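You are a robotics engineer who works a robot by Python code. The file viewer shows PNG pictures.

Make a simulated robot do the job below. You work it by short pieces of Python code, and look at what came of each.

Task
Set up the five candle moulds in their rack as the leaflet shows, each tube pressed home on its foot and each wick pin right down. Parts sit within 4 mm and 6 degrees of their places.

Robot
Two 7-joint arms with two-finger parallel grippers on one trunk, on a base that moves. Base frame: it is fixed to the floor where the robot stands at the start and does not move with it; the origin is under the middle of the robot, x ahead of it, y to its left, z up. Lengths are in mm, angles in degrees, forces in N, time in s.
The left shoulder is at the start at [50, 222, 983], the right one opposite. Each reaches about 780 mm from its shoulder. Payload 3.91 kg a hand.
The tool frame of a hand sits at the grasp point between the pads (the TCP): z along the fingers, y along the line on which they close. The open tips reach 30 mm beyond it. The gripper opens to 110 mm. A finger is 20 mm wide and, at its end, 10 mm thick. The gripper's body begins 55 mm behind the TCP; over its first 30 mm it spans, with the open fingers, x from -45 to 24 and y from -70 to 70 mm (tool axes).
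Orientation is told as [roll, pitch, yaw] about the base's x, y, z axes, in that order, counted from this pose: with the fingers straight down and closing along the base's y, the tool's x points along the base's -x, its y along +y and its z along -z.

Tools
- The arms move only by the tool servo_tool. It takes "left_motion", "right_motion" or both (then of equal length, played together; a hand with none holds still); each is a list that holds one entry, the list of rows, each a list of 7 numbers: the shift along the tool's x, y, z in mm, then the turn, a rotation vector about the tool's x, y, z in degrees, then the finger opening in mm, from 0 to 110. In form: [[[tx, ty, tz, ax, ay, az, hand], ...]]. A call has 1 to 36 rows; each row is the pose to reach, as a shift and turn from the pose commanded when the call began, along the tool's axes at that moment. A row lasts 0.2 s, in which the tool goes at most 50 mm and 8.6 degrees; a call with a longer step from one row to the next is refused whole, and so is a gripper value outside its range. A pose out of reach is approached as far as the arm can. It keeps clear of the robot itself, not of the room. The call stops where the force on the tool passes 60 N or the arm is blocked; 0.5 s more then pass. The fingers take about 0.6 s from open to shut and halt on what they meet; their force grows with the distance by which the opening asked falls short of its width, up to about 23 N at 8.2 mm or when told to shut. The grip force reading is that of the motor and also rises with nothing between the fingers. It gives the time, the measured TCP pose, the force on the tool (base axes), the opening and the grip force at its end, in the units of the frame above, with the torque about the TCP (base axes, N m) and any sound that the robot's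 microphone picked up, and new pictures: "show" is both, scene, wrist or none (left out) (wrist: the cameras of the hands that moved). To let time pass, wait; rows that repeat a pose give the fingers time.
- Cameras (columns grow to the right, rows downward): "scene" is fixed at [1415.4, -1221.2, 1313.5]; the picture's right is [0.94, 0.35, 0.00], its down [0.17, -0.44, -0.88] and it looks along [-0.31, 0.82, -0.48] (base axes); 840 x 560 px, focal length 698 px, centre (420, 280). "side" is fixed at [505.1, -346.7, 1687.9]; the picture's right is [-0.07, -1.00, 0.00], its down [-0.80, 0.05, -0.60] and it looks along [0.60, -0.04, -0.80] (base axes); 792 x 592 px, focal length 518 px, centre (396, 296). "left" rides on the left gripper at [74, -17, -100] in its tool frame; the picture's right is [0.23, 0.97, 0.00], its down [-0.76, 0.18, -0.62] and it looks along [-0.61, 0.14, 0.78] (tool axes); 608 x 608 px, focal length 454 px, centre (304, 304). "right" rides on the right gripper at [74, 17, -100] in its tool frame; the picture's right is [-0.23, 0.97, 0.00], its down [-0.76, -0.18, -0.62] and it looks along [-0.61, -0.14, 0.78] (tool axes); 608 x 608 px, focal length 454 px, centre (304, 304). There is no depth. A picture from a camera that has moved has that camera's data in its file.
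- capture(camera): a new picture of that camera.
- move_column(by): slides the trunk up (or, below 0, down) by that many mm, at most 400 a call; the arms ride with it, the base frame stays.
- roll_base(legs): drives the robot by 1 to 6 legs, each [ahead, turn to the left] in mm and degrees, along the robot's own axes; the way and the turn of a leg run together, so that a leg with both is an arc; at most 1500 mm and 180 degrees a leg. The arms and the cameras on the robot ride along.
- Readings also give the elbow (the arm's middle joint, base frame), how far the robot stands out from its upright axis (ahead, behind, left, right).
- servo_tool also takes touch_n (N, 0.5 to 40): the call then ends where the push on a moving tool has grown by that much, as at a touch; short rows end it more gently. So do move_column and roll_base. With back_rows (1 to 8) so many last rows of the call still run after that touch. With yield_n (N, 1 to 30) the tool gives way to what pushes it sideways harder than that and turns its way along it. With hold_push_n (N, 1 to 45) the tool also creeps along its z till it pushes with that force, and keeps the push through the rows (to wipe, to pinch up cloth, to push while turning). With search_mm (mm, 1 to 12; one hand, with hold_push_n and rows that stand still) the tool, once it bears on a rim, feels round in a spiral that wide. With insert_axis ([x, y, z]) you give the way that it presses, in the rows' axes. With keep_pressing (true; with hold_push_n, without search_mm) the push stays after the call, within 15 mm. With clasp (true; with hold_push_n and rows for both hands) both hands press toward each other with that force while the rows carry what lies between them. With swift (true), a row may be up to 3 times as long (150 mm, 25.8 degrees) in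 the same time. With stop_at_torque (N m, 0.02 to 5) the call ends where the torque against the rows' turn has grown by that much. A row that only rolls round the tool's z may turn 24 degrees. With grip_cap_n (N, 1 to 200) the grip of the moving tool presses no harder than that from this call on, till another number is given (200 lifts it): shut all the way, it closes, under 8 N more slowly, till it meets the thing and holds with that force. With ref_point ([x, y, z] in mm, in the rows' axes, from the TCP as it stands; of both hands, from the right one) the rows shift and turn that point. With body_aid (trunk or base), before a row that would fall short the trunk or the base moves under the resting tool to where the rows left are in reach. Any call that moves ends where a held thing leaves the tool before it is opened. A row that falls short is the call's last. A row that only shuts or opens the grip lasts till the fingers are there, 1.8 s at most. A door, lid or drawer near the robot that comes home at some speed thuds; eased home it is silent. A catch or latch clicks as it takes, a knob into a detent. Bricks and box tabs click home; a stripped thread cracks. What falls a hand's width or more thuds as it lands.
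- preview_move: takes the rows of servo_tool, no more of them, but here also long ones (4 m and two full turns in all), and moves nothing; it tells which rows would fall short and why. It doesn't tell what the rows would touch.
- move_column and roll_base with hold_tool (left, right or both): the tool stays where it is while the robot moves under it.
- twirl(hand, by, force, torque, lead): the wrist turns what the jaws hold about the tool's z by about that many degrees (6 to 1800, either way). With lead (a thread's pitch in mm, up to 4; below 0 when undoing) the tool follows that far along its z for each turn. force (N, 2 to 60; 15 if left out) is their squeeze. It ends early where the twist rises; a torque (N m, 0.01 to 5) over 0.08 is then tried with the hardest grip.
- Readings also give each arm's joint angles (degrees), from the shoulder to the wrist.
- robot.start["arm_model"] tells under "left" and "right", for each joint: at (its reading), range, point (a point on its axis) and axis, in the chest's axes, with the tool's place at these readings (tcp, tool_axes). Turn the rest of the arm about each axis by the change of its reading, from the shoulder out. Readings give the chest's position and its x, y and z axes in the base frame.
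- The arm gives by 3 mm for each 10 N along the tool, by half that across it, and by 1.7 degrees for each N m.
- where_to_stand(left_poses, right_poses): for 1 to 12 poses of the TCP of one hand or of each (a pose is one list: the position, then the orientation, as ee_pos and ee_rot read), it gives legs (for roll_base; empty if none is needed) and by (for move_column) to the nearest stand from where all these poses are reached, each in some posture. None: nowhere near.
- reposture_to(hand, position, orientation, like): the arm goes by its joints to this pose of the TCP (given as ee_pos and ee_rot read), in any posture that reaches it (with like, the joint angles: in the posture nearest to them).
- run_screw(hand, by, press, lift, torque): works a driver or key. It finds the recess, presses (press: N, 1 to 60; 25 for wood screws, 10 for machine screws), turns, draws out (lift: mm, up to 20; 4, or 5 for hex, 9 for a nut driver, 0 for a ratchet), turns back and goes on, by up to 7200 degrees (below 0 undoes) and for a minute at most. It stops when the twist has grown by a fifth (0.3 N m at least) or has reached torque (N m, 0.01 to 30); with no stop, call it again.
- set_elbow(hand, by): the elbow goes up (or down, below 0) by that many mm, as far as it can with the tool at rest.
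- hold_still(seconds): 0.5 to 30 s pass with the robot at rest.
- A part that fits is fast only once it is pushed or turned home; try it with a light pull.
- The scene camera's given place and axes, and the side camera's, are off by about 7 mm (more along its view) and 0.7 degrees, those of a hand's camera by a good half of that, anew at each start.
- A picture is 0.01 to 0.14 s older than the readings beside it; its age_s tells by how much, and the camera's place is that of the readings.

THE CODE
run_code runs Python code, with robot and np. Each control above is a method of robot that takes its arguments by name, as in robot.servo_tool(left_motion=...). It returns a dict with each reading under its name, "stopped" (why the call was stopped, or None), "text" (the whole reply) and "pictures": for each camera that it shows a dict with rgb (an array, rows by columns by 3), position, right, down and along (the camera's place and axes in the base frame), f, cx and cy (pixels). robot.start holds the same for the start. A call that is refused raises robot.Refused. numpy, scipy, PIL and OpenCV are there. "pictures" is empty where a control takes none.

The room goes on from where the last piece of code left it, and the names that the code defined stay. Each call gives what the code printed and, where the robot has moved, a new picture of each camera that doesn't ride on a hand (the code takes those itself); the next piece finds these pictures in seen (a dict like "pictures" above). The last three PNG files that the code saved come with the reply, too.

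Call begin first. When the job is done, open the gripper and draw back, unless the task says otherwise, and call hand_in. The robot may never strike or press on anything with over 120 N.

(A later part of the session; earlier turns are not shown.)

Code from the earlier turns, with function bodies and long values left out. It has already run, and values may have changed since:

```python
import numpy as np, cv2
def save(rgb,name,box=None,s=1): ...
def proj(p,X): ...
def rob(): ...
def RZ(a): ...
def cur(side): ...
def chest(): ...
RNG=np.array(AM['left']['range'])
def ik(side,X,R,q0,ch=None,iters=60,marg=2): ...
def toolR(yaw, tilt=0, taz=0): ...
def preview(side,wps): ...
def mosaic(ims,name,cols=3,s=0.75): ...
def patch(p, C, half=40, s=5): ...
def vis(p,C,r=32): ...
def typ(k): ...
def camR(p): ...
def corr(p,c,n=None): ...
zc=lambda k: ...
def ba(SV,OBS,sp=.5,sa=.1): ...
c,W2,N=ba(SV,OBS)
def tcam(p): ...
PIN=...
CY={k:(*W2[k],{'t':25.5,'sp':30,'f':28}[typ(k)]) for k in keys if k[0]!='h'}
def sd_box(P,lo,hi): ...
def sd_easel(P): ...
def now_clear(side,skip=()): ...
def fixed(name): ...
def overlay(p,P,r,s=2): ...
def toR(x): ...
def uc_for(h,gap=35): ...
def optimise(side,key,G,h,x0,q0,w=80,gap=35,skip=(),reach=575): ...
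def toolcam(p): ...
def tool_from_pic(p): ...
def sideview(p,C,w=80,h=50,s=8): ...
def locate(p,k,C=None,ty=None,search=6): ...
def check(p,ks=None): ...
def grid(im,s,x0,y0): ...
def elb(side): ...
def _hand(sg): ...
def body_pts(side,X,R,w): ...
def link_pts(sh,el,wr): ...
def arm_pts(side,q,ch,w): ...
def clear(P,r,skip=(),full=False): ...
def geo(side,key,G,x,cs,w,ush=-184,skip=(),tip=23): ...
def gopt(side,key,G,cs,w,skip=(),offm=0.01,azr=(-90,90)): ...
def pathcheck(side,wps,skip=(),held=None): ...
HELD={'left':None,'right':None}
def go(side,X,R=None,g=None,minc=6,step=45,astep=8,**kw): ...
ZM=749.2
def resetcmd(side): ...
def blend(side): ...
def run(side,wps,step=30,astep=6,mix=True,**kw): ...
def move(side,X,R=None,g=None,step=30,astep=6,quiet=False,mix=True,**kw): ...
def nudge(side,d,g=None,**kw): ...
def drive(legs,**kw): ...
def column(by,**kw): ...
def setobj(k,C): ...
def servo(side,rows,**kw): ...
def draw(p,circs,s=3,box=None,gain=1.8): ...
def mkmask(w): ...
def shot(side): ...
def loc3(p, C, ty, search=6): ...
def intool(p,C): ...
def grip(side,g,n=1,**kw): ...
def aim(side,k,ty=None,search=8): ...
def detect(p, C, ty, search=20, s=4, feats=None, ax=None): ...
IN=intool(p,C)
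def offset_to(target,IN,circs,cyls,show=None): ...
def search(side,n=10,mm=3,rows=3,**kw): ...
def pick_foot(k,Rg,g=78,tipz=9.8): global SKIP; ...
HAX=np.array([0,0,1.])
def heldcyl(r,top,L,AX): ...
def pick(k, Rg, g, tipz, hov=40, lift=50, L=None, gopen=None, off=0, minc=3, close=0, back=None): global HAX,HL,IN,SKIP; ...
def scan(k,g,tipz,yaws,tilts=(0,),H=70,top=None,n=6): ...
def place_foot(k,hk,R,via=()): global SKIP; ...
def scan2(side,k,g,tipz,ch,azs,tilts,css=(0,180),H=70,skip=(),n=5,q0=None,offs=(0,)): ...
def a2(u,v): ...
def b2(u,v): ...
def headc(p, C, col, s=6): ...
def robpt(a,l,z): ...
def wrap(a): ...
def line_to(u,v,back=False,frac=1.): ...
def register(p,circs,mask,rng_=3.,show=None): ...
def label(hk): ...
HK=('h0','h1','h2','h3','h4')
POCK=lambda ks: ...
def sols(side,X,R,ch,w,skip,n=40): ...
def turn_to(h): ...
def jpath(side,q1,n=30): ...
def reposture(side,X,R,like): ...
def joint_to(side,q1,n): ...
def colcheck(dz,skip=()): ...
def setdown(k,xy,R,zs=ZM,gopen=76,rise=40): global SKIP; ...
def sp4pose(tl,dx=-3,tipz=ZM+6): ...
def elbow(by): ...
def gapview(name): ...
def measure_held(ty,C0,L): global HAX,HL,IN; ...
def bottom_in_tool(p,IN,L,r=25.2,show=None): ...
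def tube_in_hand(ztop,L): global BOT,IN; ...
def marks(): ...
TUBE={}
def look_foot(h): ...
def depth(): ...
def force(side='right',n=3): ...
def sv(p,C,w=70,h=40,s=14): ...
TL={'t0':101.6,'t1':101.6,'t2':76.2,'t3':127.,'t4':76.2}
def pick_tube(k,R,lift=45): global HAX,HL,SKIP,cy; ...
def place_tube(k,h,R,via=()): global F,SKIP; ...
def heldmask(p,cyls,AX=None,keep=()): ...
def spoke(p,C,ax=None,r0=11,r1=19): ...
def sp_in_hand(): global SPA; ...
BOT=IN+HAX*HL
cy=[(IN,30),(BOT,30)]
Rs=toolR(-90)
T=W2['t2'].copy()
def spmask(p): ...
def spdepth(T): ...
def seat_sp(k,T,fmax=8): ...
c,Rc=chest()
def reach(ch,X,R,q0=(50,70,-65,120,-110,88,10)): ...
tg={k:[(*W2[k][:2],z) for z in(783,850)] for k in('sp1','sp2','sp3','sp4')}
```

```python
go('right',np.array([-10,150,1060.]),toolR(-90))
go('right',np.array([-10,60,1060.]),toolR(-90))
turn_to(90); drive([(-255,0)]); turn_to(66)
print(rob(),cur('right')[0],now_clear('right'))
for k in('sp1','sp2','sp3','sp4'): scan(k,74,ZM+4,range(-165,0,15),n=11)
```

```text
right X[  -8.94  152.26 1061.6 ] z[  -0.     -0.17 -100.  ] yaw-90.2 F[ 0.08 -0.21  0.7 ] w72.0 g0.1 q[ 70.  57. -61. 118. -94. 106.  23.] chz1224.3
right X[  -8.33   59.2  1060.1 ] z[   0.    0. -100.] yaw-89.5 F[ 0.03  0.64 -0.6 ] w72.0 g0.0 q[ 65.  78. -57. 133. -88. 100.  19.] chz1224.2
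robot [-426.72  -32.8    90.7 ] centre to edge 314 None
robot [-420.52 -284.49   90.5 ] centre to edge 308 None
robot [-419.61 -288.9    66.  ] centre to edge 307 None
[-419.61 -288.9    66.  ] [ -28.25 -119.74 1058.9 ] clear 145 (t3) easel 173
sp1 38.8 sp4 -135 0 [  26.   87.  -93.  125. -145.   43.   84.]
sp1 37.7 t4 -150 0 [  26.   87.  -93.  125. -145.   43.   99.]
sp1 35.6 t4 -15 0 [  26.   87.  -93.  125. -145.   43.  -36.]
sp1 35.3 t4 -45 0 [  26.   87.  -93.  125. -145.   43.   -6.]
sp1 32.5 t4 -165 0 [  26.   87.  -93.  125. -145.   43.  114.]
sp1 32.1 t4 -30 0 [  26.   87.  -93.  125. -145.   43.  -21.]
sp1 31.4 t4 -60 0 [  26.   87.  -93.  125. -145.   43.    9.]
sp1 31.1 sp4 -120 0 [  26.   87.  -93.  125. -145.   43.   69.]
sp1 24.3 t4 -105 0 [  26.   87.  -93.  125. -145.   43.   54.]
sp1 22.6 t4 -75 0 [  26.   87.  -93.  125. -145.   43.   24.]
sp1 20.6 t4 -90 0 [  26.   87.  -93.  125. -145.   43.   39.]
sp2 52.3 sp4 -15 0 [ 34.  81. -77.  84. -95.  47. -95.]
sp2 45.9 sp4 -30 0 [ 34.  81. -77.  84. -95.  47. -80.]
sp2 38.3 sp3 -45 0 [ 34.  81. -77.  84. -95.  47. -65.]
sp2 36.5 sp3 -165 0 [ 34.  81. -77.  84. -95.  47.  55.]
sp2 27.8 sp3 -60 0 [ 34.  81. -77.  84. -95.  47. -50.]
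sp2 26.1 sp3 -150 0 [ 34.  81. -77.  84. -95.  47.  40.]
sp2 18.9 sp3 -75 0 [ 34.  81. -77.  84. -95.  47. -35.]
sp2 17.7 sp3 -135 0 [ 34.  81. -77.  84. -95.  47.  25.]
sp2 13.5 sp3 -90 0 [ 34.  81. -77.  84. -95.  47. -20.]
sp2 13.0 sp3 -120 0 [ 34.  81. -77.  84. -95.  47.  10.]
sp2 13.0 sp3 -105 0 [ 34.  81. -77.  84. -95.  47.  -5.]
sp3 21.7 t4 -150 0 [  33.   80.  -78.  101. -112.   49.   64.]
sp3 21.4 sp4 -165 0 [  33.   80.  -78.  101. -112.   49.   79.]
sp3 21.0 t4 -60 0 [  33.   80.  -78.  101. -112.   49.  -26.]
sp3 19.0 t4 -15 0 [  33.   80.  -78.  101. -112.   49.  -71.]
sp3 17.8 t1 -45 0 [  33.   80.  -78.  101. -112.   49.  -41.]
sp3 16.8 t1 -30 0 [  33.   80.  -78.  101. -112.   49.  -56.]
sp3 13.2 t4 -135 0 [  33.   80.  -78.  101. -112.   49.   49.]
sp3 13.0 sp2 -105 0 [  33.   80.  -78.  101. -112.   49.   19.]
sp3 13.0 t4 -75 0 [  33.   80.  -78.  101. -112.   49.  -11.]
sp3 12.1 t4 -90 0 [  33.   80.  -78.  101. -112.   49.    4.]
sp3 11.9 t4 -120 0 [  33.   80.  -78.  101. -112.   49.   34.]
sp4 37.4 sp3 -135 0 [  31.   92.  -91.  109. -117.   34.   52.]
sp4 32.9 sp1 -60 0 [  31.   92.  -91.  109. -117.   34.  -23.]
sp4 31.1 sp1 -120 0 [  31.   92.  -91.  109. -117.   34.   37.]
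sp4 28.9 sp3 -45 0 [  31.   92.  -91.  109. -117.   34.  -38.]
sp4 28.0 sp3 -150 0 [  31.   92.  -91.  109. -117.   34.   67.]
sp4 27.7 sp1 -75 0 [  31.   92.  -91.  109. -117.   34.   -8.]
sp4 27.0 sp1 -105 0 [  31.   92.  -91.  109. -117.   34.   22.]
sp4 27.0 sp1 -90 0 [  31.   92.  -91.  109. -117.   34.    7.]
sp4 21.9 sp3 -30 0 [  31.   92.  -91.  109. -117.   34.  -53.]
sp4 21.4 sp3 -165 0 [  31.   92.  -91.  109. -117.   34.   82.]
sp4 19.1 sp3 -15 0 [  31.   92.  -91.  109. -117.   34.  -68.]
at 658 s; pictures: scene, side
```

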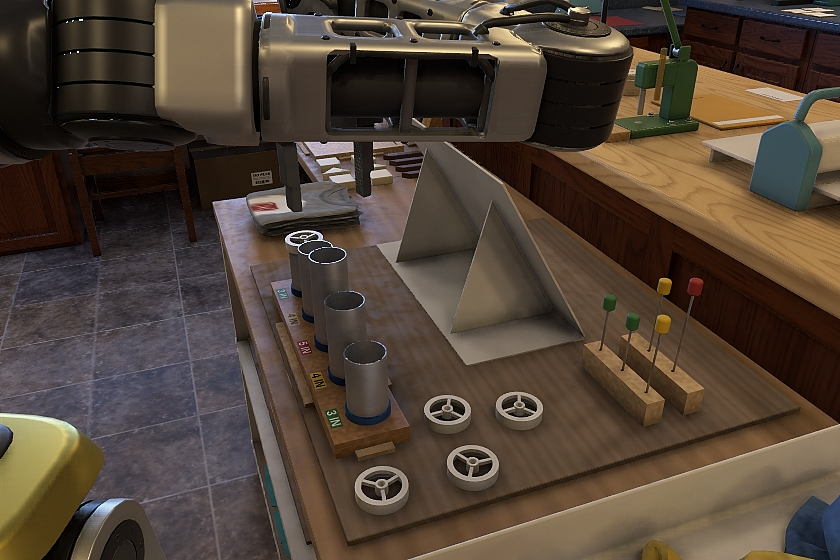

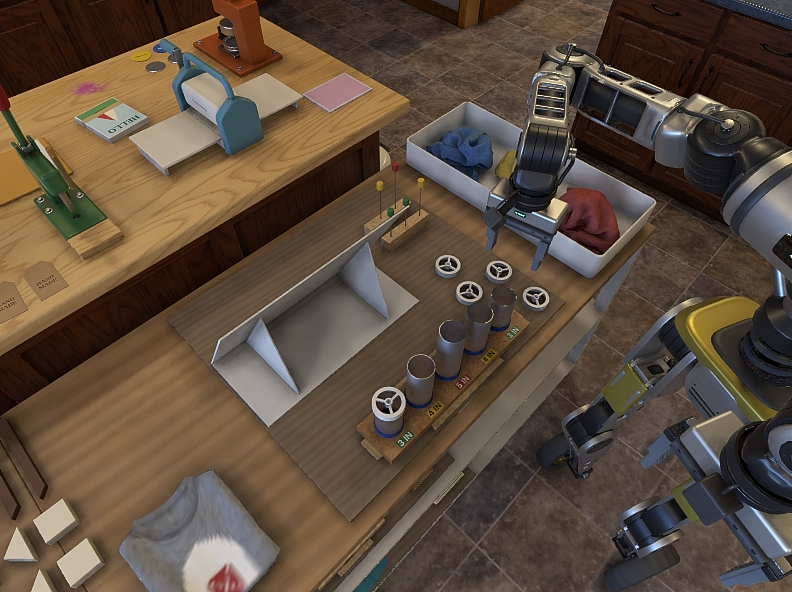

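```python
go('right',np.array([100,-240,1000.]),toolR(-70),g=100)
go('right',np.array([90,-250,900.]),toolR(-70))
p=shot('right');save(p['rgb'],'b.png',s=1.3);SA={};ims=[]
for k in('sp1','sp2','sp3','sp4'):
    d=detect(p,W2[k],'sp',search=8)
    if d is None:print(k,None);continue
    s_=spoke(p,d[0]);SA[k]=s_[0];print(k,d,d[0]-W2[k],s_);ims.append(patch(p,d[0],40,4))
save(np.hstack(ims),'a.png')
```

```text
right X[  99.   -242.46 1001.6 ] z[   0.49    0.18 -100.  ] yaw-70.1 F[ 0.16 -0.27 -0.7 ] w99.9 g0.1 q[ 55. 112. -71. 124. -88.  71. -30.] chz1225.2
right X[  92.01 -247.36  899.5 ] z[   0.49    0.18 -100.  ] yaw-70.1 F[-0.28 -0.02 -0.4 ] w99.9 g0.1 q[  47.  103.  -83.  120. -101.   55.  -23.] chz1225.2
sp1 (array([ -32.64, -285.18,  763.73]), array([22.37, 29.25]), np.float64(0.9305555555555556)) [-1.53 -0.53  0.  ] (20.022438851914224, array([20.5, 19.2, 20.4]))
sp2 (array([ 170.75, -218.18,  763.73]), array([22.43, 29.29]), np.float64(0.8680555555555556)) [-0.68 -0.73  0.  ] (62.993274719223315, array([63.6, 62.6, 62.8]))
sp3 (array([  83.66, -191.91,  763.7 ]), array([22.09, 29.33]), np.float64(0.4930555555555556)) [-0.97  0.2   0.  ] (64.51805897420603, array([76.6, 55.4, 61.5]))
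sp4 (array([  74.21, -289.42,  763.7 ]), array([22.37, 29.29]), np.float64(0.9236111111111112)) [ 0.81 -0.98  0.  ] (116.88823157117747, array([116.7, 116.4, 117.6]))
at 661 s; pictures: scene, side, b.png, a.png
```

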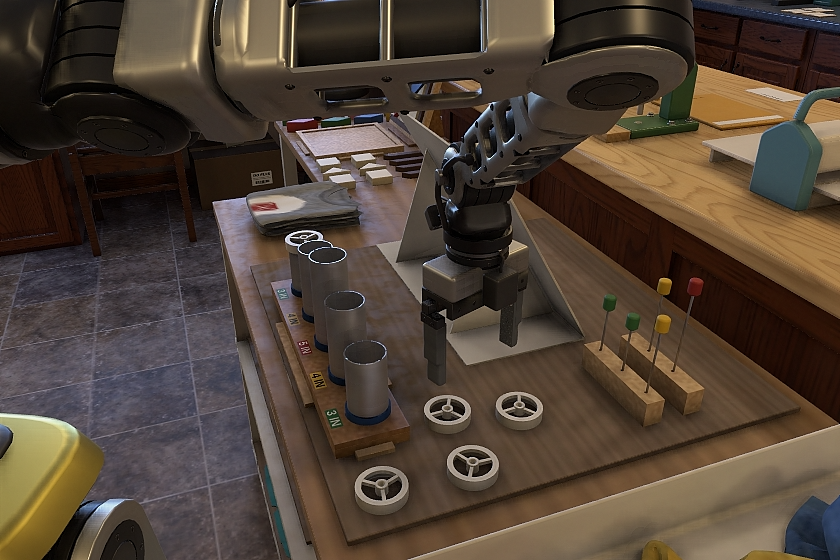

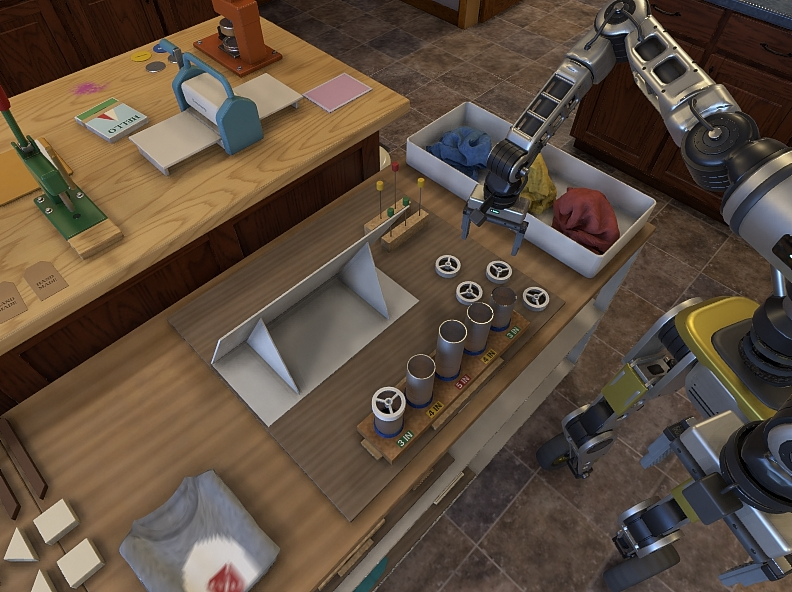

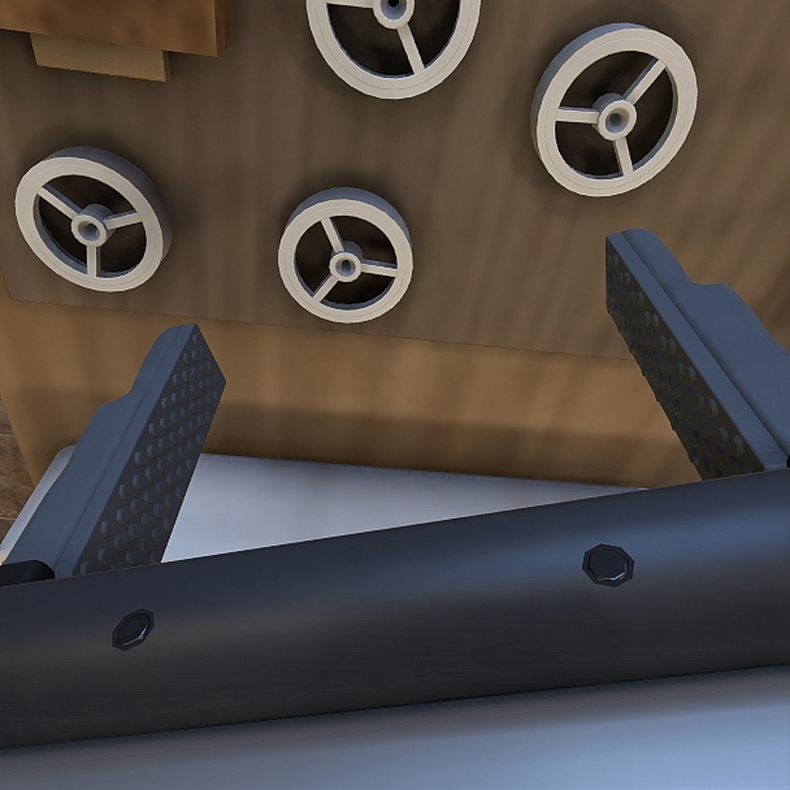

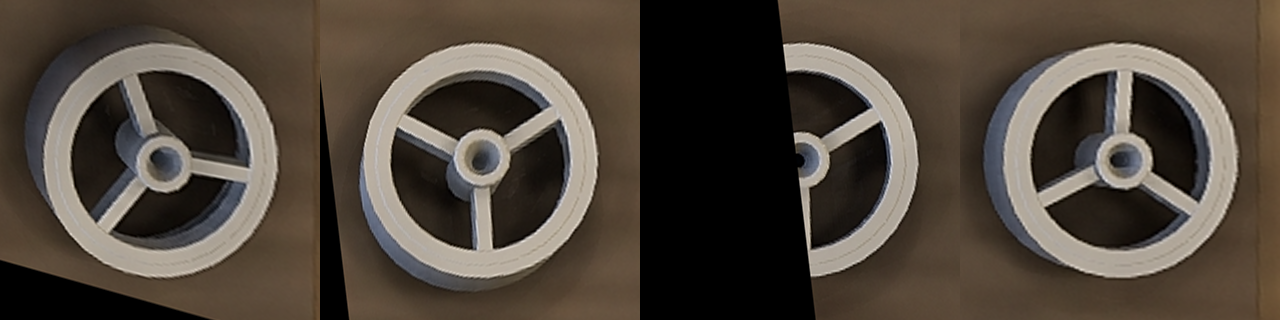

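```python
def allmask(p):
    m=heldmask(p,cy);a=np.linspace(0,2*np.pi,36,endpoint=False);n=np.c_[np.cos(a),np.sin(a),0*a]
    for k,(u,v,z,r) in CY.items():
        if k[:2]=='sp':
            P_=np.vstack([np.array([u,v,zz])+(r+1)*n for zz in(z+1,z-15)])
            if ((P_-p['position'])@p['along']>20).all():cv2.fillConvexPoly(m,cv2.convexHull(np.round(proj(p,P_)).astype(np.int32)),1)
    return m
def off2(T,P,show=None):
    p=shot('right');Xp,Rp=tool_from_pic(p);Xr,Rr=cur('right')
    o=register(p,marks(),allmask(p),show=show)
    if o is None:raise RuntimeError('no fit')
    e=np.array(T)+o[0]-(Xp+Rp@P);print('  to target',e,'n',o[1],'readings',np.array(T)-((Xp+Xr)/2+Rp@P));return e
def over_sp(h,via=()):
    global BOT,cy,T,Rs
    BOT=IN+HAX*HL;cy=[(IN,30),(BOT,30)];yaw=(30-SPA+150)%120-150;print('place yaw',yaw)
    Rs=toolR(yaw);T=W2[TUBE[h]].copy();X=T-Rs@BOT
    for w in via:go('right',np.array(w,float),Rs,minc=12)
    go('right',X+[0,0,70],Rs,minc=12)
    p=shot('right');d=detect(p,T,'t',search=4);o=register(p,marks(),allmask(p),show='a.png');print(d,o)
    c=p['position'];z=T[2]+o[0][2];top=c+(d[0]-c)*(z-c[2])/(T[2]-c[2])-o[0];print('tube top off pocket by',top-T)
    if d[2]>.45 and np.hypot(*(top-T)[:2])<2.5:T[:2]+=.7*(top-T)[:2]
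    go('right',T-Rs@BOT+[0,0,15],Rs,step=20)
def down_sp():
    for z in(7,3):
        e=off2(T,BOT,'a.png');nudge('right',(e[0],e[1],e[2]+z),step=4,quiet=True)
    e=off2(T,BOT)
    if np.hypot(*e[:2])>.7:
        nudge('right',(e[0]*.7,e[1]*.7,-.5),quiet=True);e=off2(T,BOT)
    r=nudge('right',(0,0,e[2]-13),step=1.0,touch_n=3);d=spdepth(T);print('depth',d)
    if d<7.5:
        p=shot('right');save(p['rgb'],'b.png',s=1.5);raise RuntimeError('on the rim')
pick('sp2',toolR(-57),74,ZM+4,lift=45)
p=sp_in_hand()
go('right',np.array([150,-200,990.]),toolR(-70))
over_sp('h1',via=[(70,-60,995),(60,78,990)])
```

```text
right X[ 169.81 -217.03  834.8 ] z[  -0.49   -0.53 -100.  ] yaw-56.9 F[-0.24  0.48 -0.4 ] w84.0 g0.0 q[ 45.  87. -83.  92. -94.  52. -51.] chz1225.2
   sp2 seen off map by [-1.42 -1.28] r [22.58 29.44] q 0.87
right X[ 170.07 -216.73  805.1 ] z[  -0.49   -0.53 -100.  ] yaw-56.9 F[0.54 0.46 0.3 ] w74.1 g0.0 q[ 42.  84. -84.  88. -94.  48. -51.] chz1225.2
   sp2 seen off map by [-0.84 -0.93] r [22.59 29.42] q 0.88
right X[ 171.16 -219.42  783.5 ] z[  -0.49   -0.53 -100.  ] yaw-56.9 F[-1.21  0.14 -0.6 ] w74.1 g0.0 q[ 41.  81. -85.  84. -94.  46. -52.] chz1225.2
grip: width 56.8 force 22.9
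right X[ 169.91 -219.79  828.8 ] z[  -0.1     0.15 -100.  ] yaw-56.9 F[ 0.17 -0.41  0.  ] w56.8 g23.0 q[ 43.  87. -82.  92. -94.  51. -51.] chz1225.2
in tool [ 0.95 -0.41 20.05] q 0.66 expected [-0.08 -0.01 19.97]
spoke 63.7 [65.8 62.3 63. ] yaw -57.0 in tool [ 0.95 -0.41 20.05] r [22.5 29.3] q 0.66
right X[ 150.16 -199.7   990.9 ] z[  -0.27   -0.28 -100.  ] yaw-70.0 F[ 0.96  0.49 -0.4 ] w56.8 g23.2 q[ 58.  99. -70. 108. -89.  78. -34.] chz1222.3
place yaw -90.69849033636159
right X[ 71.07 -59.86 996.2 ] z[   0.18    0.7  -100.  ] yaw-90.7 F[ 0.02 -0.28  0.7 ] w56.8 g22.9 q[ 66.  72. -68. 107. -98.  90.  10.] chz1223.0
right X[ 58.39  78.63 990.6 ] z[  -0.     -0.17 -100.  ] yaw-90.6 F[-0.26 -0.3   0.4 ] w56.8 g23.1 q[  72.   45.  -70.   77. -104.   95.    6.] chz1223.0
right X[-10.51  78.05 987.8 ] z[  -0.     -0.35 -100.  ] yaw-90.6 F[ 0.17 -0.41  0.1 ] w56.8 g22.9 q[  71.   42.  -70.   88. -104.   96.   19.] chz1223.0
(array([-10.8 ,  78.49, 882.6 ]), array([24.54]), np.float64(0.7083333333333334)) (array([0.21, 0.09, 0.35]), 42)
tube top off pocket by [-0.28  0.14  0.  ]
right X[-10.37  78.06 932.1 ] z[  -0.     -0.17 -100.  ] yaw-90.6 F[ 0.61 -0.67 -0.1 ] w56.8 g22.9 q[  66.   41.  -73.   85. -108.   89.   18.] chz1223.0
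at 673 s; pictures: scene, side, a.png
```

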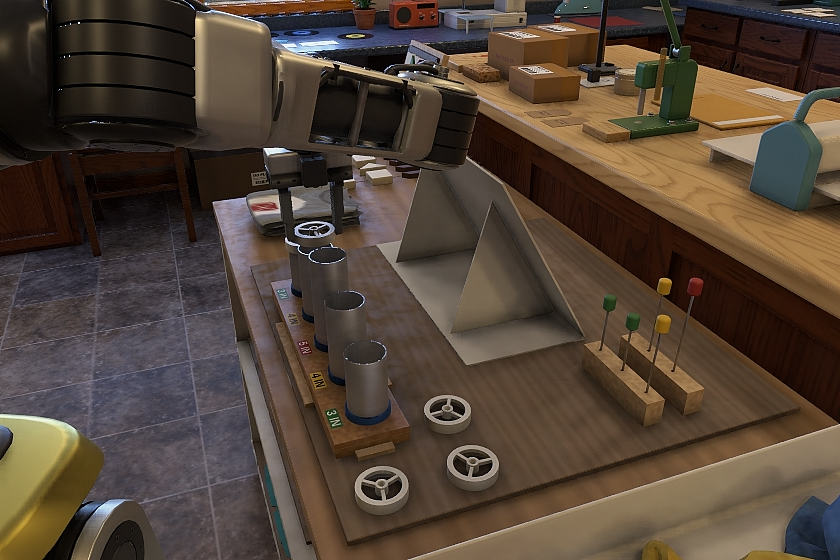

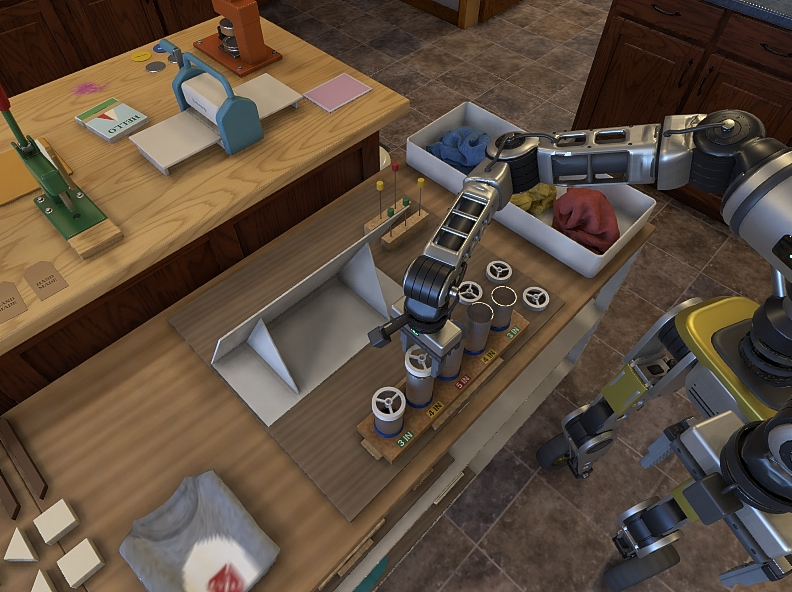

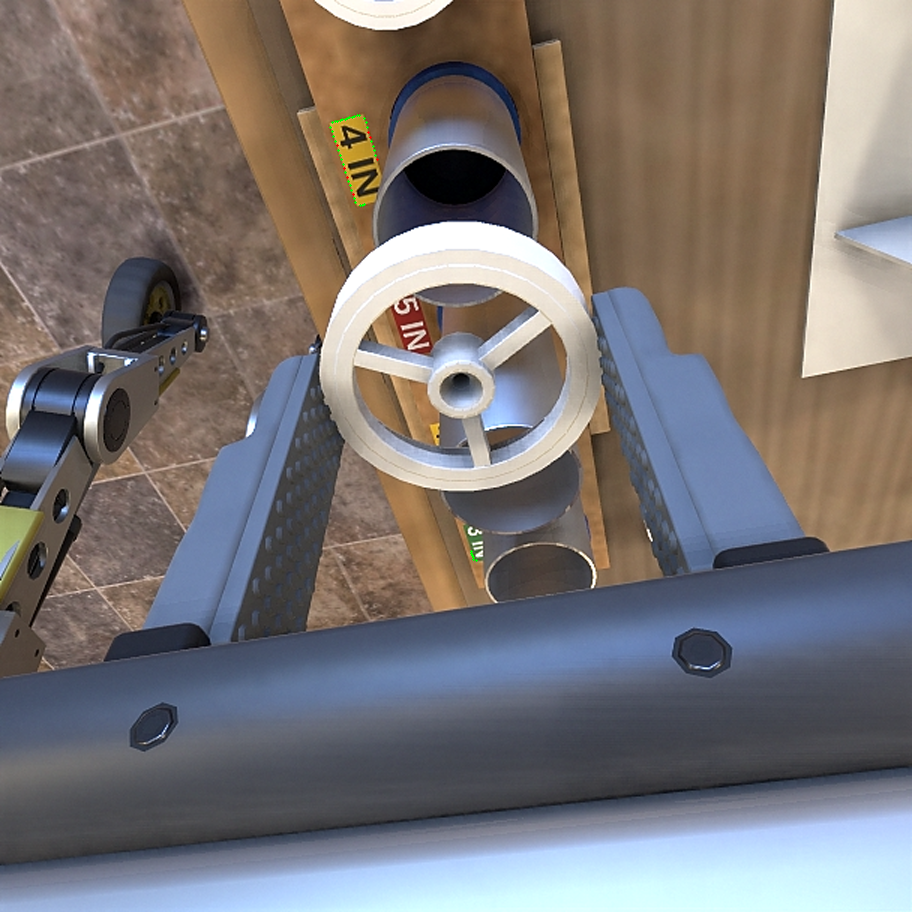

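```python
down_sp();seat_sp('sp2',T)
```

```text
to target [ -0.64   0.47 -15.02] n 46 readings [ -0.13  -0.11 -14.97]
  to target [-0.13  0.19 -7.16] n 46 readings [ 0.79  0.27 -6.43]
  to target [ 0.58  0.29 -2.25] n 47 readings [ 0.52 -0.61 -2.31]
  !! stopped in row 16 (right hand): the force on the tool changed by as much as was asked; the commanded pose now  {}
right X[-11.84  77.76 908.5 ] z[  -0.     -0.17 -100.  ] yaw-90.6 F[-0.07 -0.08  1.2 ] w56.8 g22.8 q[  64.   40.  -74.   83. -110.   86.   17.] chz1223.0
depth 9.024646643344568
   depth 9.1 F [ 0.6  -0.22  2.61] 
   depth 9.1 F [-0.18 -0.4   4.67] 
   depth 9.1 F [ 0.35 -1.13  7.81] 
   depth 8.8 F [ 0.55 -0.47  9.79] 
grip: width 72.0 force 0.0
right X[-12.22  79.43 947.7 ] z[   0.17   -0.   -100.  ] yaw-90.7 F[-0.32  0.55 -0.8 ] w72.0 g0.0 q[  67.   42.  -72.   86. -107.   91.   18.] chz1224.2
spider (array([-12.76,  77.79, 889.5 ]), np.float64(0.7986111111111112)) (array([-12.96,  76.9 , 887.6 ]), array([22.66, 29.65]), np.float64(0.7986111111111112)) (29.416600961691007, array([30.3, 28.6, 29.4]))
at 684 s; pictures: scene, side, b.png, a.png
```

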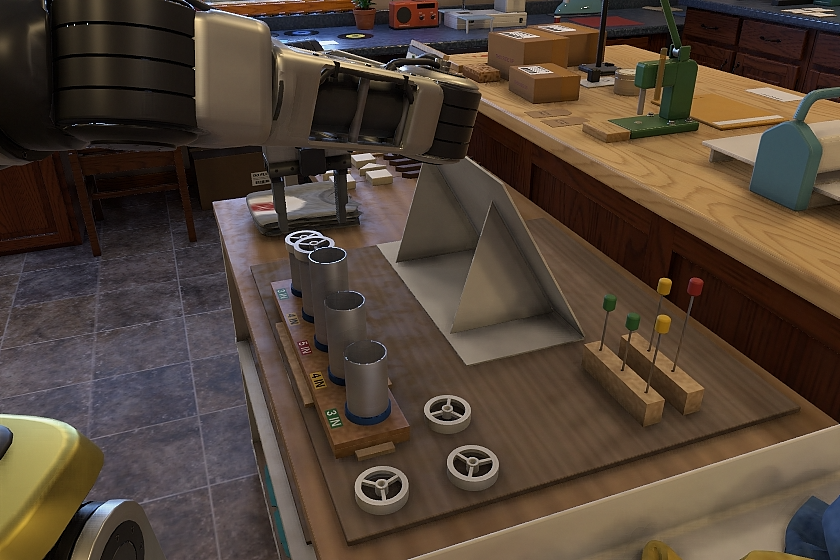

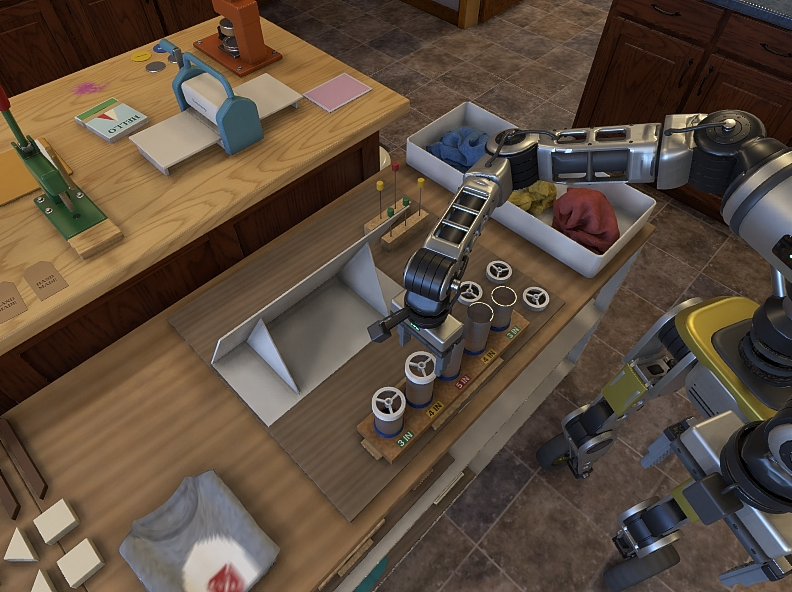

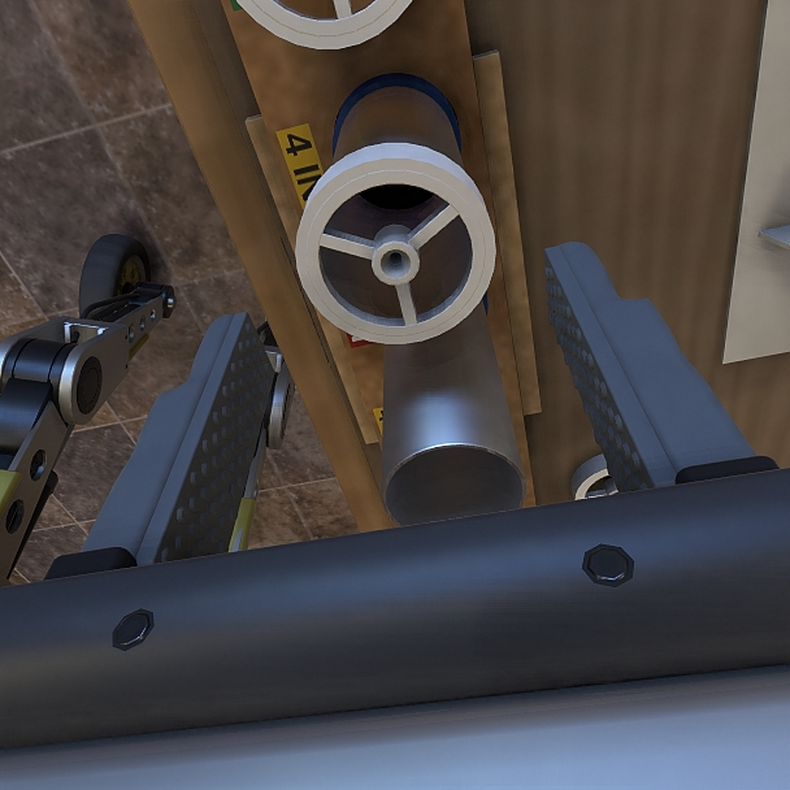

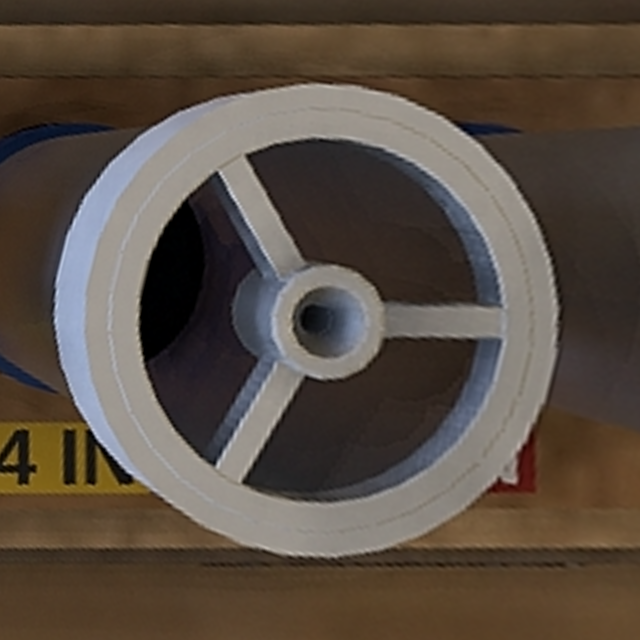

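```python
go('right',np.array([-11,78,1000.]),toolR(-90))
go('right',np.array([85,-190,990.]),toolR(-58.5),g=84)
pick('sp3',toolR(-58.5),74,ZM+4,lift=45,hov=60)
p=sp_in_hand()
go('right',np.array([88,-190,1010.]),toolR(-65))
over_sp('h2',via=[(40,-40,1015)])
down_sp();seat_sp('sp3',T)
```

```text
right X[ -10.94   79.23 1001.1 ] z[   0.35   -0.   -100.  ] yaw-90.1 F[ 0.3  -0.26  0.7 ] w72.0 g0.0 q[  72.   42.  -70.   88. -104.   97.   19.] chz1224.2
right X[  84.3  -188.97  986.8 ] z[  -0.36    0.6  -100.  ] yaw-58.6 F[ 0.29 -0.12  0.3 ] w84.1 g0.0 q[ 56. 100. -70. 122. -92.  76. -32.] chz1224.2
right X[  88.03 -190.79  854.8 ] z[  -0.42    0.35 -100.  ] yaw-58.3 F[-1.26  0.84 -0.1 ] w84.1 g0.0 q[  44.   89.  -80.  111. -106.   57.  -29.] chz1224.2
   sp3 seen off map by [-0.94 -0.14] r [22.35 29.15] q 0.88
right X[  82.42 -190.65  805.3 ] z[   0.24   -0.06 -100.  ] yaw-58.4 F[-0.03  0.42  0.6 ] w73.8 g0.1 q[  40.   83.  -83.  105. -111.   51.  -26.] chz1224.2
   sp3 seen off map by [-0.98  1.62] r [22.53 29.35] q 0.92
right X[  81.31 -192.2   783.8 ] z[   0.15    0.09 -100.  ] yaw-58.4 F[-0.31 -0.66  0.2 ] w73.8 g0.0 q[  38.   80.  -84.  102. -112.   48.  -26.] chz1224.2
grip: width 57.5 force 22.7
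right X[  84.05 -195.15  829.6 ] z[  -0.09    0.15 -100.  ] yaw-58.7 F[ 0.31 -0.41 -0.2 ] w57.5 g22.9 q[  40.   86.  -81.  109. -109.   53.  -26.] chz1224.2
in tool [ 0.97 -0.41 19.71] q 0.73 expected [ 0.01 -0.03 19.1 ]
spoke 61.2 [61.8 60.5 61.4] yaw -58.8 in tool [ 0.97 -0.41 19.71] r [22.53 29.3 ] q 0.73
right X[  90.78 -189.48 1010.6 ] z[  -0.16   -0.07 -100.  ] yaw-65.2 F[0.71 0.04 0.  ] w57.5 g22.9 q[ 56. 101. -65. 122. -89.  80. -27.] chz1221.3
place yaw -90.0065608333701
right X[  41.17  -40.7  1015.1 ] z[   0.    0. -100.] yaw-90.2 F[-0.41  0.9   0.  ] w57.5 g23.0 q[ 67.  67. -65. 108. -97.  96.  15.] chz1223.6
right X[  -8.73   -6.57 1010.8 ] z[  -0.17    0.17 -100.  ] yaw-90.1 F[ 0.39 -0.61 -0.1 ] w57.5 g22.4 q[  68.   57.  -66.  108. -100.   98.   24.] chz1223.6
(array([-13.18,  -3.7 , 908.  ]), array([24.75]), np.float64(0.7361111111111112)) (array([-2.47, -0.23, -0.02]), 38)
tube top off pocket by [-0.1   0.02  0.  ]
right X[-10.33  -4.76 956.8 ] z[  -0.35   -0.   -100.  ] yaw-90.0 F[ 1.12 -0.85  0.  ] w57.5 g23.6 q[  62.   57.  -69.  107. -105.   91.   23.] chz1223.6
  to target [ -0.4    2.35 -14.49] n 38 readings [ -0.07   1.46 -14.48]
  to target [ 0.15 -1.46 -6.94] n 41 readings [ 1.01 -2.86 -6.79]
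  to target [ 0.15  0.29 -3.28] n 41 readings [ 0.89 -0.25 -2.95]
  !! stopped in row 16 (right hand): the force on the tool changed by as much as was asked; the commanded pose now  {}
right X[-10.69  -3.51 933.1 ] z[  -0.35   -0.   -100.  ] yaw-90.0 F[ 0.64 -1.23  0.7 ] w57.5 g23.4 q[  60.   56.  -70.  105. -107.   88.   22.] chz1223.6
depth 8.776330427610901
   depth 8.8 F [ 0.04 -0.02  2.34] 
   depth 8.6 F [-0.19 -0.42  5.99] 
   depth 8.6 F [-0.06 -0.93  8.42] 
grip: width 72.5 force 0.0
right X[-12.25  -4.67 973.7 ] z[  -0.17    0.17 -100.  ] yaw-90.0 F[-0.2  -0.23 -0.6 ] w72.5 g0.0 q[  63.   57.  -68.  108. -104.   94.   24.] chz1223.6
spider (array([-12.31,  -1.66, 913.87]), np.float64(0.8125)) (array([-12.39,  -2.07, 913.  ]), array([22.55, 29.46]), np.float64(0.8125)) (30.149407659949773, array([30.9, 29.5, 30.1]))
at 710 s; pictures: scene, side, b.png, a.png
```

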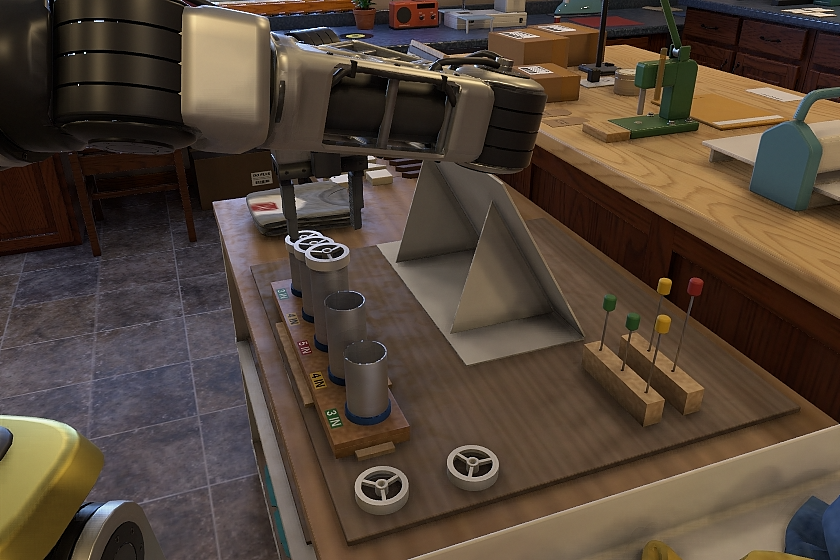

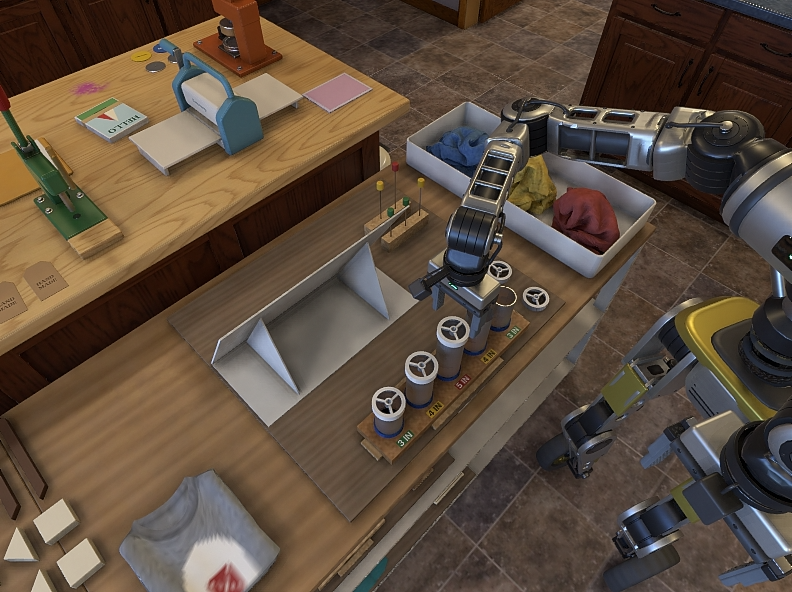

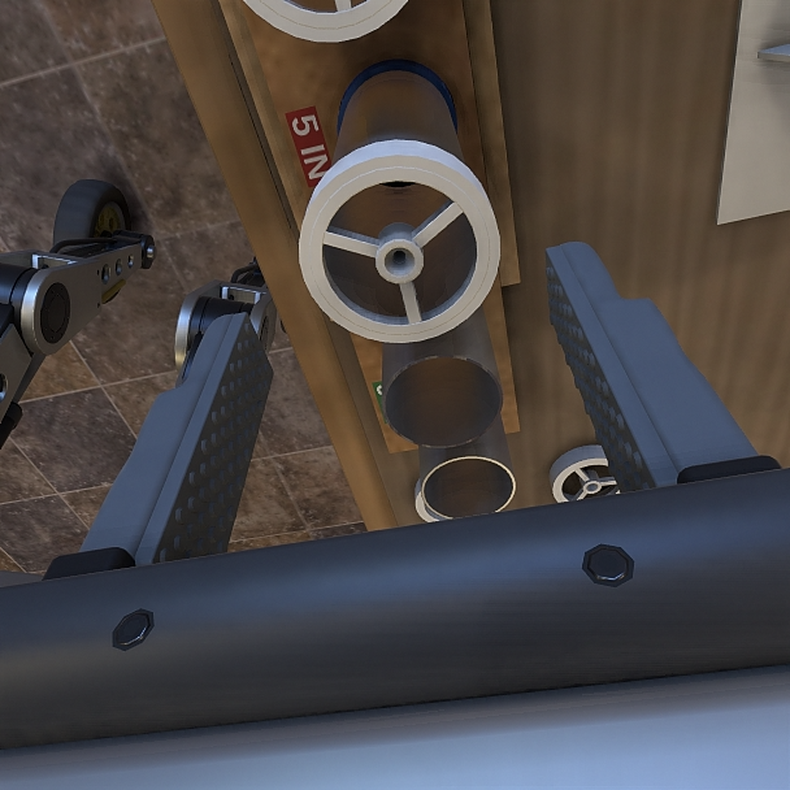

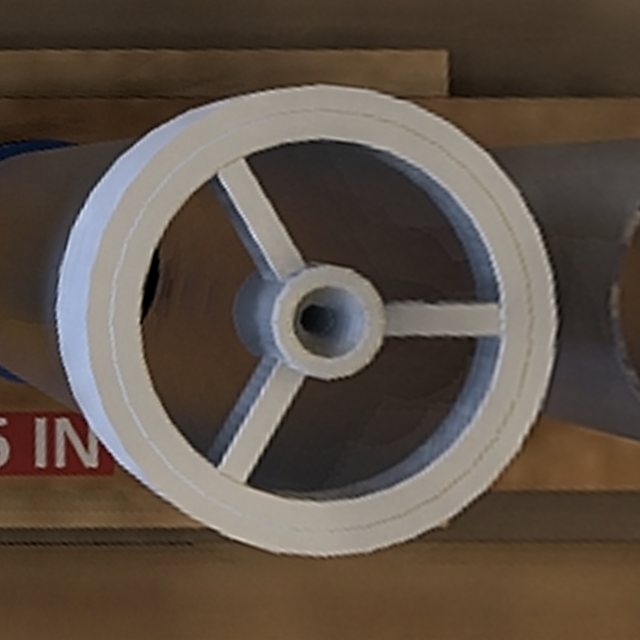

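```python
go('right',np.array([-11,-4,1010.]),toolR(-90))
go('right',np.array([74,-270,990.]),toolR(-123),g=84)
pick('sp4',toolR(-123),74,ZM+4,lift=45,hov=60)
p=sp_in_hand()
go('right',np.array([80,-270,985.]),toolR(-110))
over_sp('h3',via=[(40,-120,990)])
down_sp();seat_sp('sp4',T)
```

```text
right X[ -13.36   -5.02 1011.4 ] z[  -0.17    0.17 -100.  ] yaw-90.0 F[-0.14 -0.01 -1.4 ] w72.5 g0.0 q[  67.   57.  -65.  109. -100.   99.   25.] chz1223.6
right X[  72.93 -271.73  989.5 ] z[   0.1     0.15 -100.  ] yaw-123.1 F[-0.3   0.26  0.2 ] w84.7 g0.0 q[ 56. 118. -78. 131. -90.  66.  24.] chz1224.4
right X[  75.43 -289.    854.6 ] z[   0.15   -0.1  -100.  ] yaw-123.0 F[-0.46  0.54  0.4 ] w84.7 g0.0 q[  46.  103.  -96.  119. -109.   43.   33.] chz1224.4
   sp4 seen off map by [0.83 0.54] r [22.53 29.42] q 0.87
right X[  73.82 -288.25  804.2 ] z[   0.05   -0.24 -100.  ] yaw-123.0 F[-0.06 -0.22  0.5 ] w74.3 g0.1 q[  43.   95. -100.  112. -115.   37.   39.] chz1224.4
   sp4 seen off map by [1.29 0.38] r [22.63 29.49] q 0.88
right X[  77.93 -288.13  783.4 ] z[   0.29   -0.19 -100.  ] yaw-123.0 F[-0.56 -0.04  1.1 ] w74.3 g0.0 q[  42.   92. -101.  108. -116.   35.   40.] chz1224.4
grip: width 57.0 force 22.6
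right X[  75.74 -288.34  829.2 ] z[   0.29   -0.19 -100.  ] yaw-123.0 F[-0.84 -1.26  0.3 ] w57.0 g22.8 q[  46.  100.  -99.  116. -112.   41.   35.] chz1222.8
in tool [-0.58 -0.46 20.49] q 0.65 expected [ 0.01 -0.06 19.7 ]
spoke 116.8 [116.2 116.6 117.7] yaw -123.0 in tool [-0.59 -0.47 20.49] r [22.49 29.3 ] q 0.65
right X[  80.78 -268.26  983.8 ] z[   0.55   -0.02 -100.  ] yaw-110.0 F[ 0.44 -0.26  1.  ] w57.0 g23.3 q[ 56. 116. -79. 129. -91.  66.  11.] chz1226.9
place yaw -89.85941446350876
right X[  41.22 -118.06  993.1 ] z[   0.7     0.18 -100.  ] yaw-89.7 F[ 0.57 -0.11  0.2 ] w57.0 g23.1 q[ 58.  83. -65. 122. -97.  86.  14.] chz1226.9
right X[ -9.59 -82.86 987.7 ] z[   0.17    0.35 -100.  ] yaw-89.8 F[ 0.46  0.53 -0.4 ] w57.0 g23.1 q[  59.   72.  -65.  123. -101.   91.   25.] chz1226.9
(array([-12.17, -85.94, 882.6 ]), array([24.68]), np.float64(0.6944444444444444)) (array([-1.11,  0.18,  0.06]), 42)
tube top off pocket by [-0.43 -0.67  0.  ]
right X[ -9.63 -83.5  932.2 ] z[  -0.      0.17 -100.  ] yaw-89.8 F[-0.47 -0.38 -0.4 ] w57.0 g22.6 q[  52.   71.  -69.  121. -108.   83.   24.] chz1226.9
  to target [ -1.69   0.25 -15.71] n 42 readings [ -0.61  -0.36 -15.21]
  to target [ 0.44 -0.25 -7.83] n 35 readings [ 1.15 -1.34 -7.14]
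  to target [ 1.04  0.66 -2.3 ] n 32 readings [ 1.34 -0.01 -1.78]
  to target [-0.25  0.18 -1.83] n 30 readings [ 0.89 -0.49 -1.15]
  !! stopped in row 13 (right hand): the force on the tool changed by as much as was asked; the commanded pose now  {}
right X[-11.25 -84.74 908.2 ] z[   0.    0. -100.] yaw-89.9 F[-0.6   0.53  0.2 ] w57.0 g22.5 q[  50.   70.  -70.  119. -111.   80.   25.] chz1226.9
depth 8.66878701025837
   depth 8.3 F [-0.88  0.44  2.93] 
   depth 8.7 F [-0.58 -0.46  7.15] 
   depth 8.7 F [-0.99 -0.58  9.5 ] 
grip: width 71.7 force 0.1
right X[-11.19 -84.52 947.2 ] z[   0.17    0.17 -100.  ] yaw-89.9 F[-0.01  0.14 -0.1 ] w71.7 g0.1 q[  53.   71.  -67.  122. -106.   86.   25.] chz1226.8
spider (array([-10.43, -86.1 , 888.09]), np.float64(0.9236111111111112)) (array([-10.48, -86.33, 887.6 ]), array([22.53, 29.39]), np.float64(0.9236111111111112)) (29.67242146004266, array([30.2, 29.2, 29.6]))
at 733 s; pictures: scene, side, b.png, a.png
```

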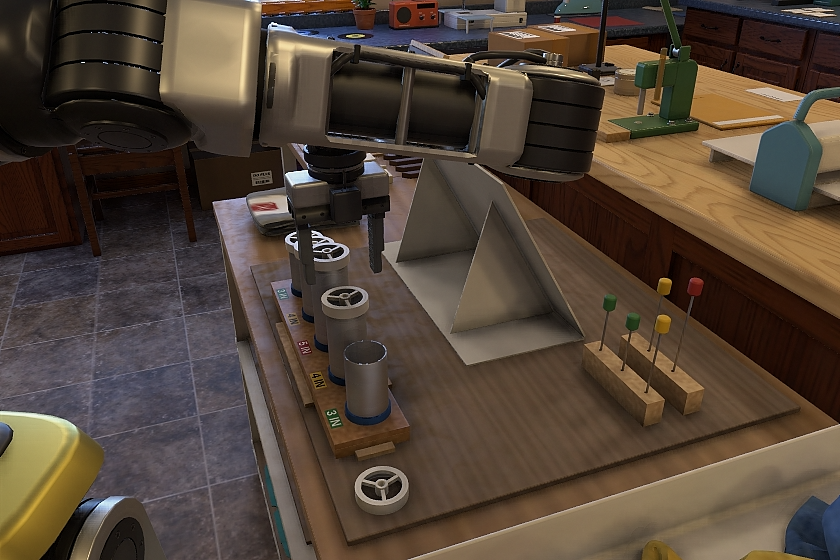

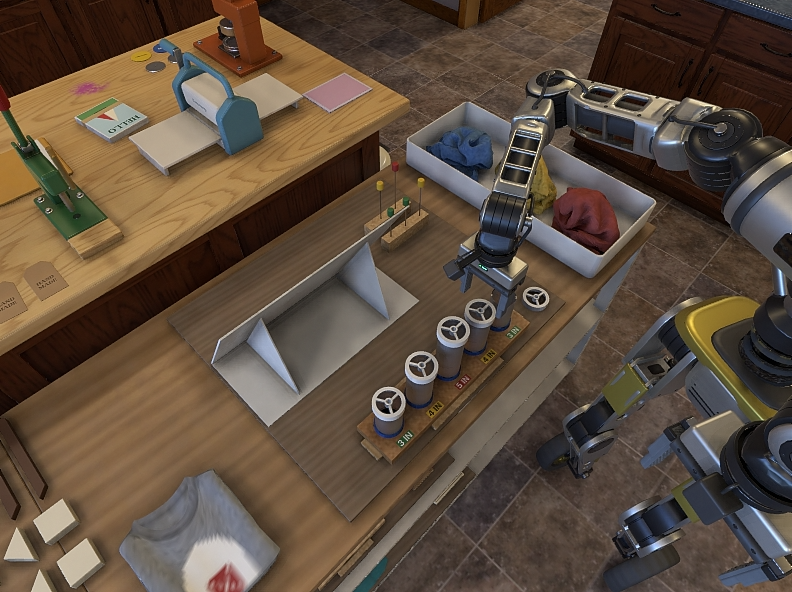

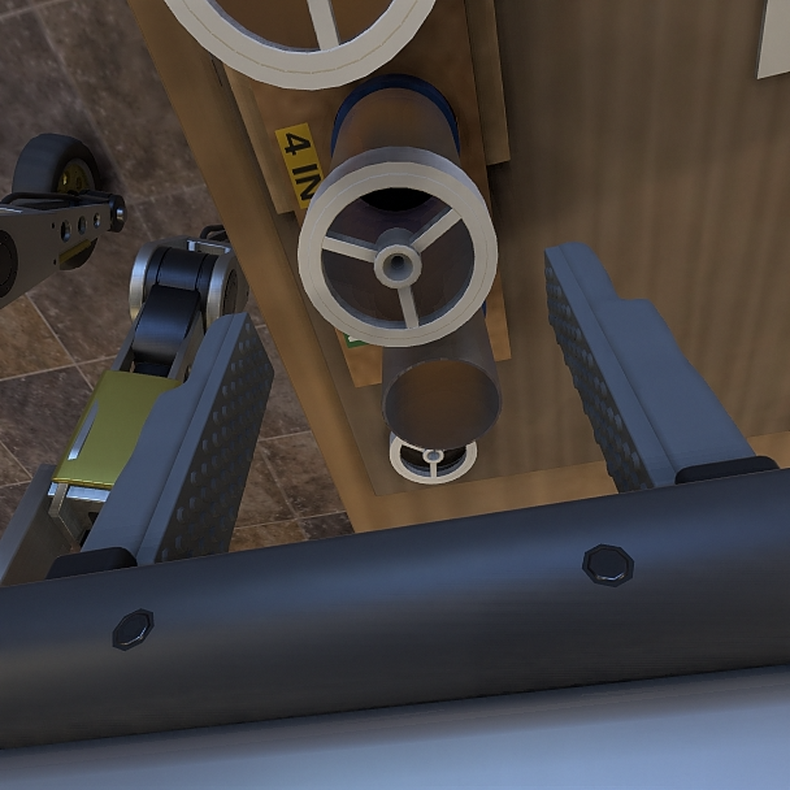

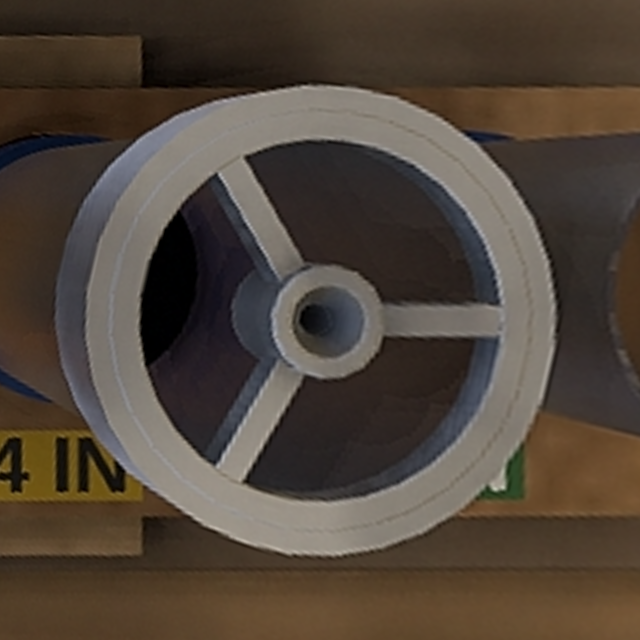

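```python
go('right',np.array([-11,-85,980.]),toolR(-90))
go('right',np.array([40,-250,950.]),toolR(-115),g=84)
go('right',np.array([10,-280,880.]),toolR(-115),g=84)
pick('sp1',toolR(-115),74,ZM+4,lift=45,hov=50)
p=sp_in_hand()
```

```text
right X[-11.76 -85.62 979.7 ] z[  -0.      0.52 -100.  ] yaw-90.0 F[-0.26 -0.44 -0.1 ] w71.7 g0.1 q[  56.   72.  -64.  124. -102.   90.   25.] chz1226.8
right X[  39.29 -250.61  953.2 ] z[   0.    0. -100.] yaw-114.9 F[-0.09 -0.86  0.6 ] w83.6 g0.1 q[  47.  111.  -78.  134. -100.   60.   29.] chz1227.9
right X[  11.17 -283.41  880.9 ] z[   0.09   -0.23 -100.  ] yaw-114.7 F[-0.93 -1.05  0.4 ] w83.6 g0.1 q[  40.  106.  -91.  134. -121.   47.   41.] chz1227.9
right X[ -28.35 -285.89  844.4 ] z[   0.08   -0.23 -100.  ] yaw-115.3 F[0.56 0.18 0.5 ] w83.6 g0.1 q[  37.   97.  -97.  135. -137.   47.   58.] chz1227.9
   sp1 seen off map by [-0.09 -0.9 ] r [22.49 29.33] q 0.91
right X[ -32.72 -284.04  803.5 ] z[   0.08   -0.23 -100.  ] yaw-115.3 F[0.56 0.18 0.6 ] w73.9 g0.0 q[  34.   90. -100.  129. -143.   45.   63.] chz1227.9
   sp1 seen off map by [-1.16  0.81] r [22.6  29.43] q 0.9
right X[ -31.63 -284.47  782.7 ] z[   0.01   -0.39 -100.  ] yaw-115.3 F[-0.7  -0.19  1.  ] w73.9 g0.0 q[  33.   86. -100.  125. -145.   44.   65.] chz1227.9
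grip: width 57.0 force 22.9
right X[ -32.77 -284.26  827.6 ] z[   0.01   -0.39 -100.  ] yaw-114.8 F[-0.11 -0.43 -0.1 ] w57.0 g23.4 q[  35.   94.  -97.  133. -140.   47.   61.] chz1227.9
in tool [ 0.02 -0.47 19.59] q 0.72 expected [ 0.07 -0.03 18.97]
spoke 20.1 [20.5 19.4 20.2] yaw -114.9 in tool [ 0.02 -0.47 19.59] r [22.52 29.3 ] q 0.72
at 743 s; pictures: scene, side, a.png
```

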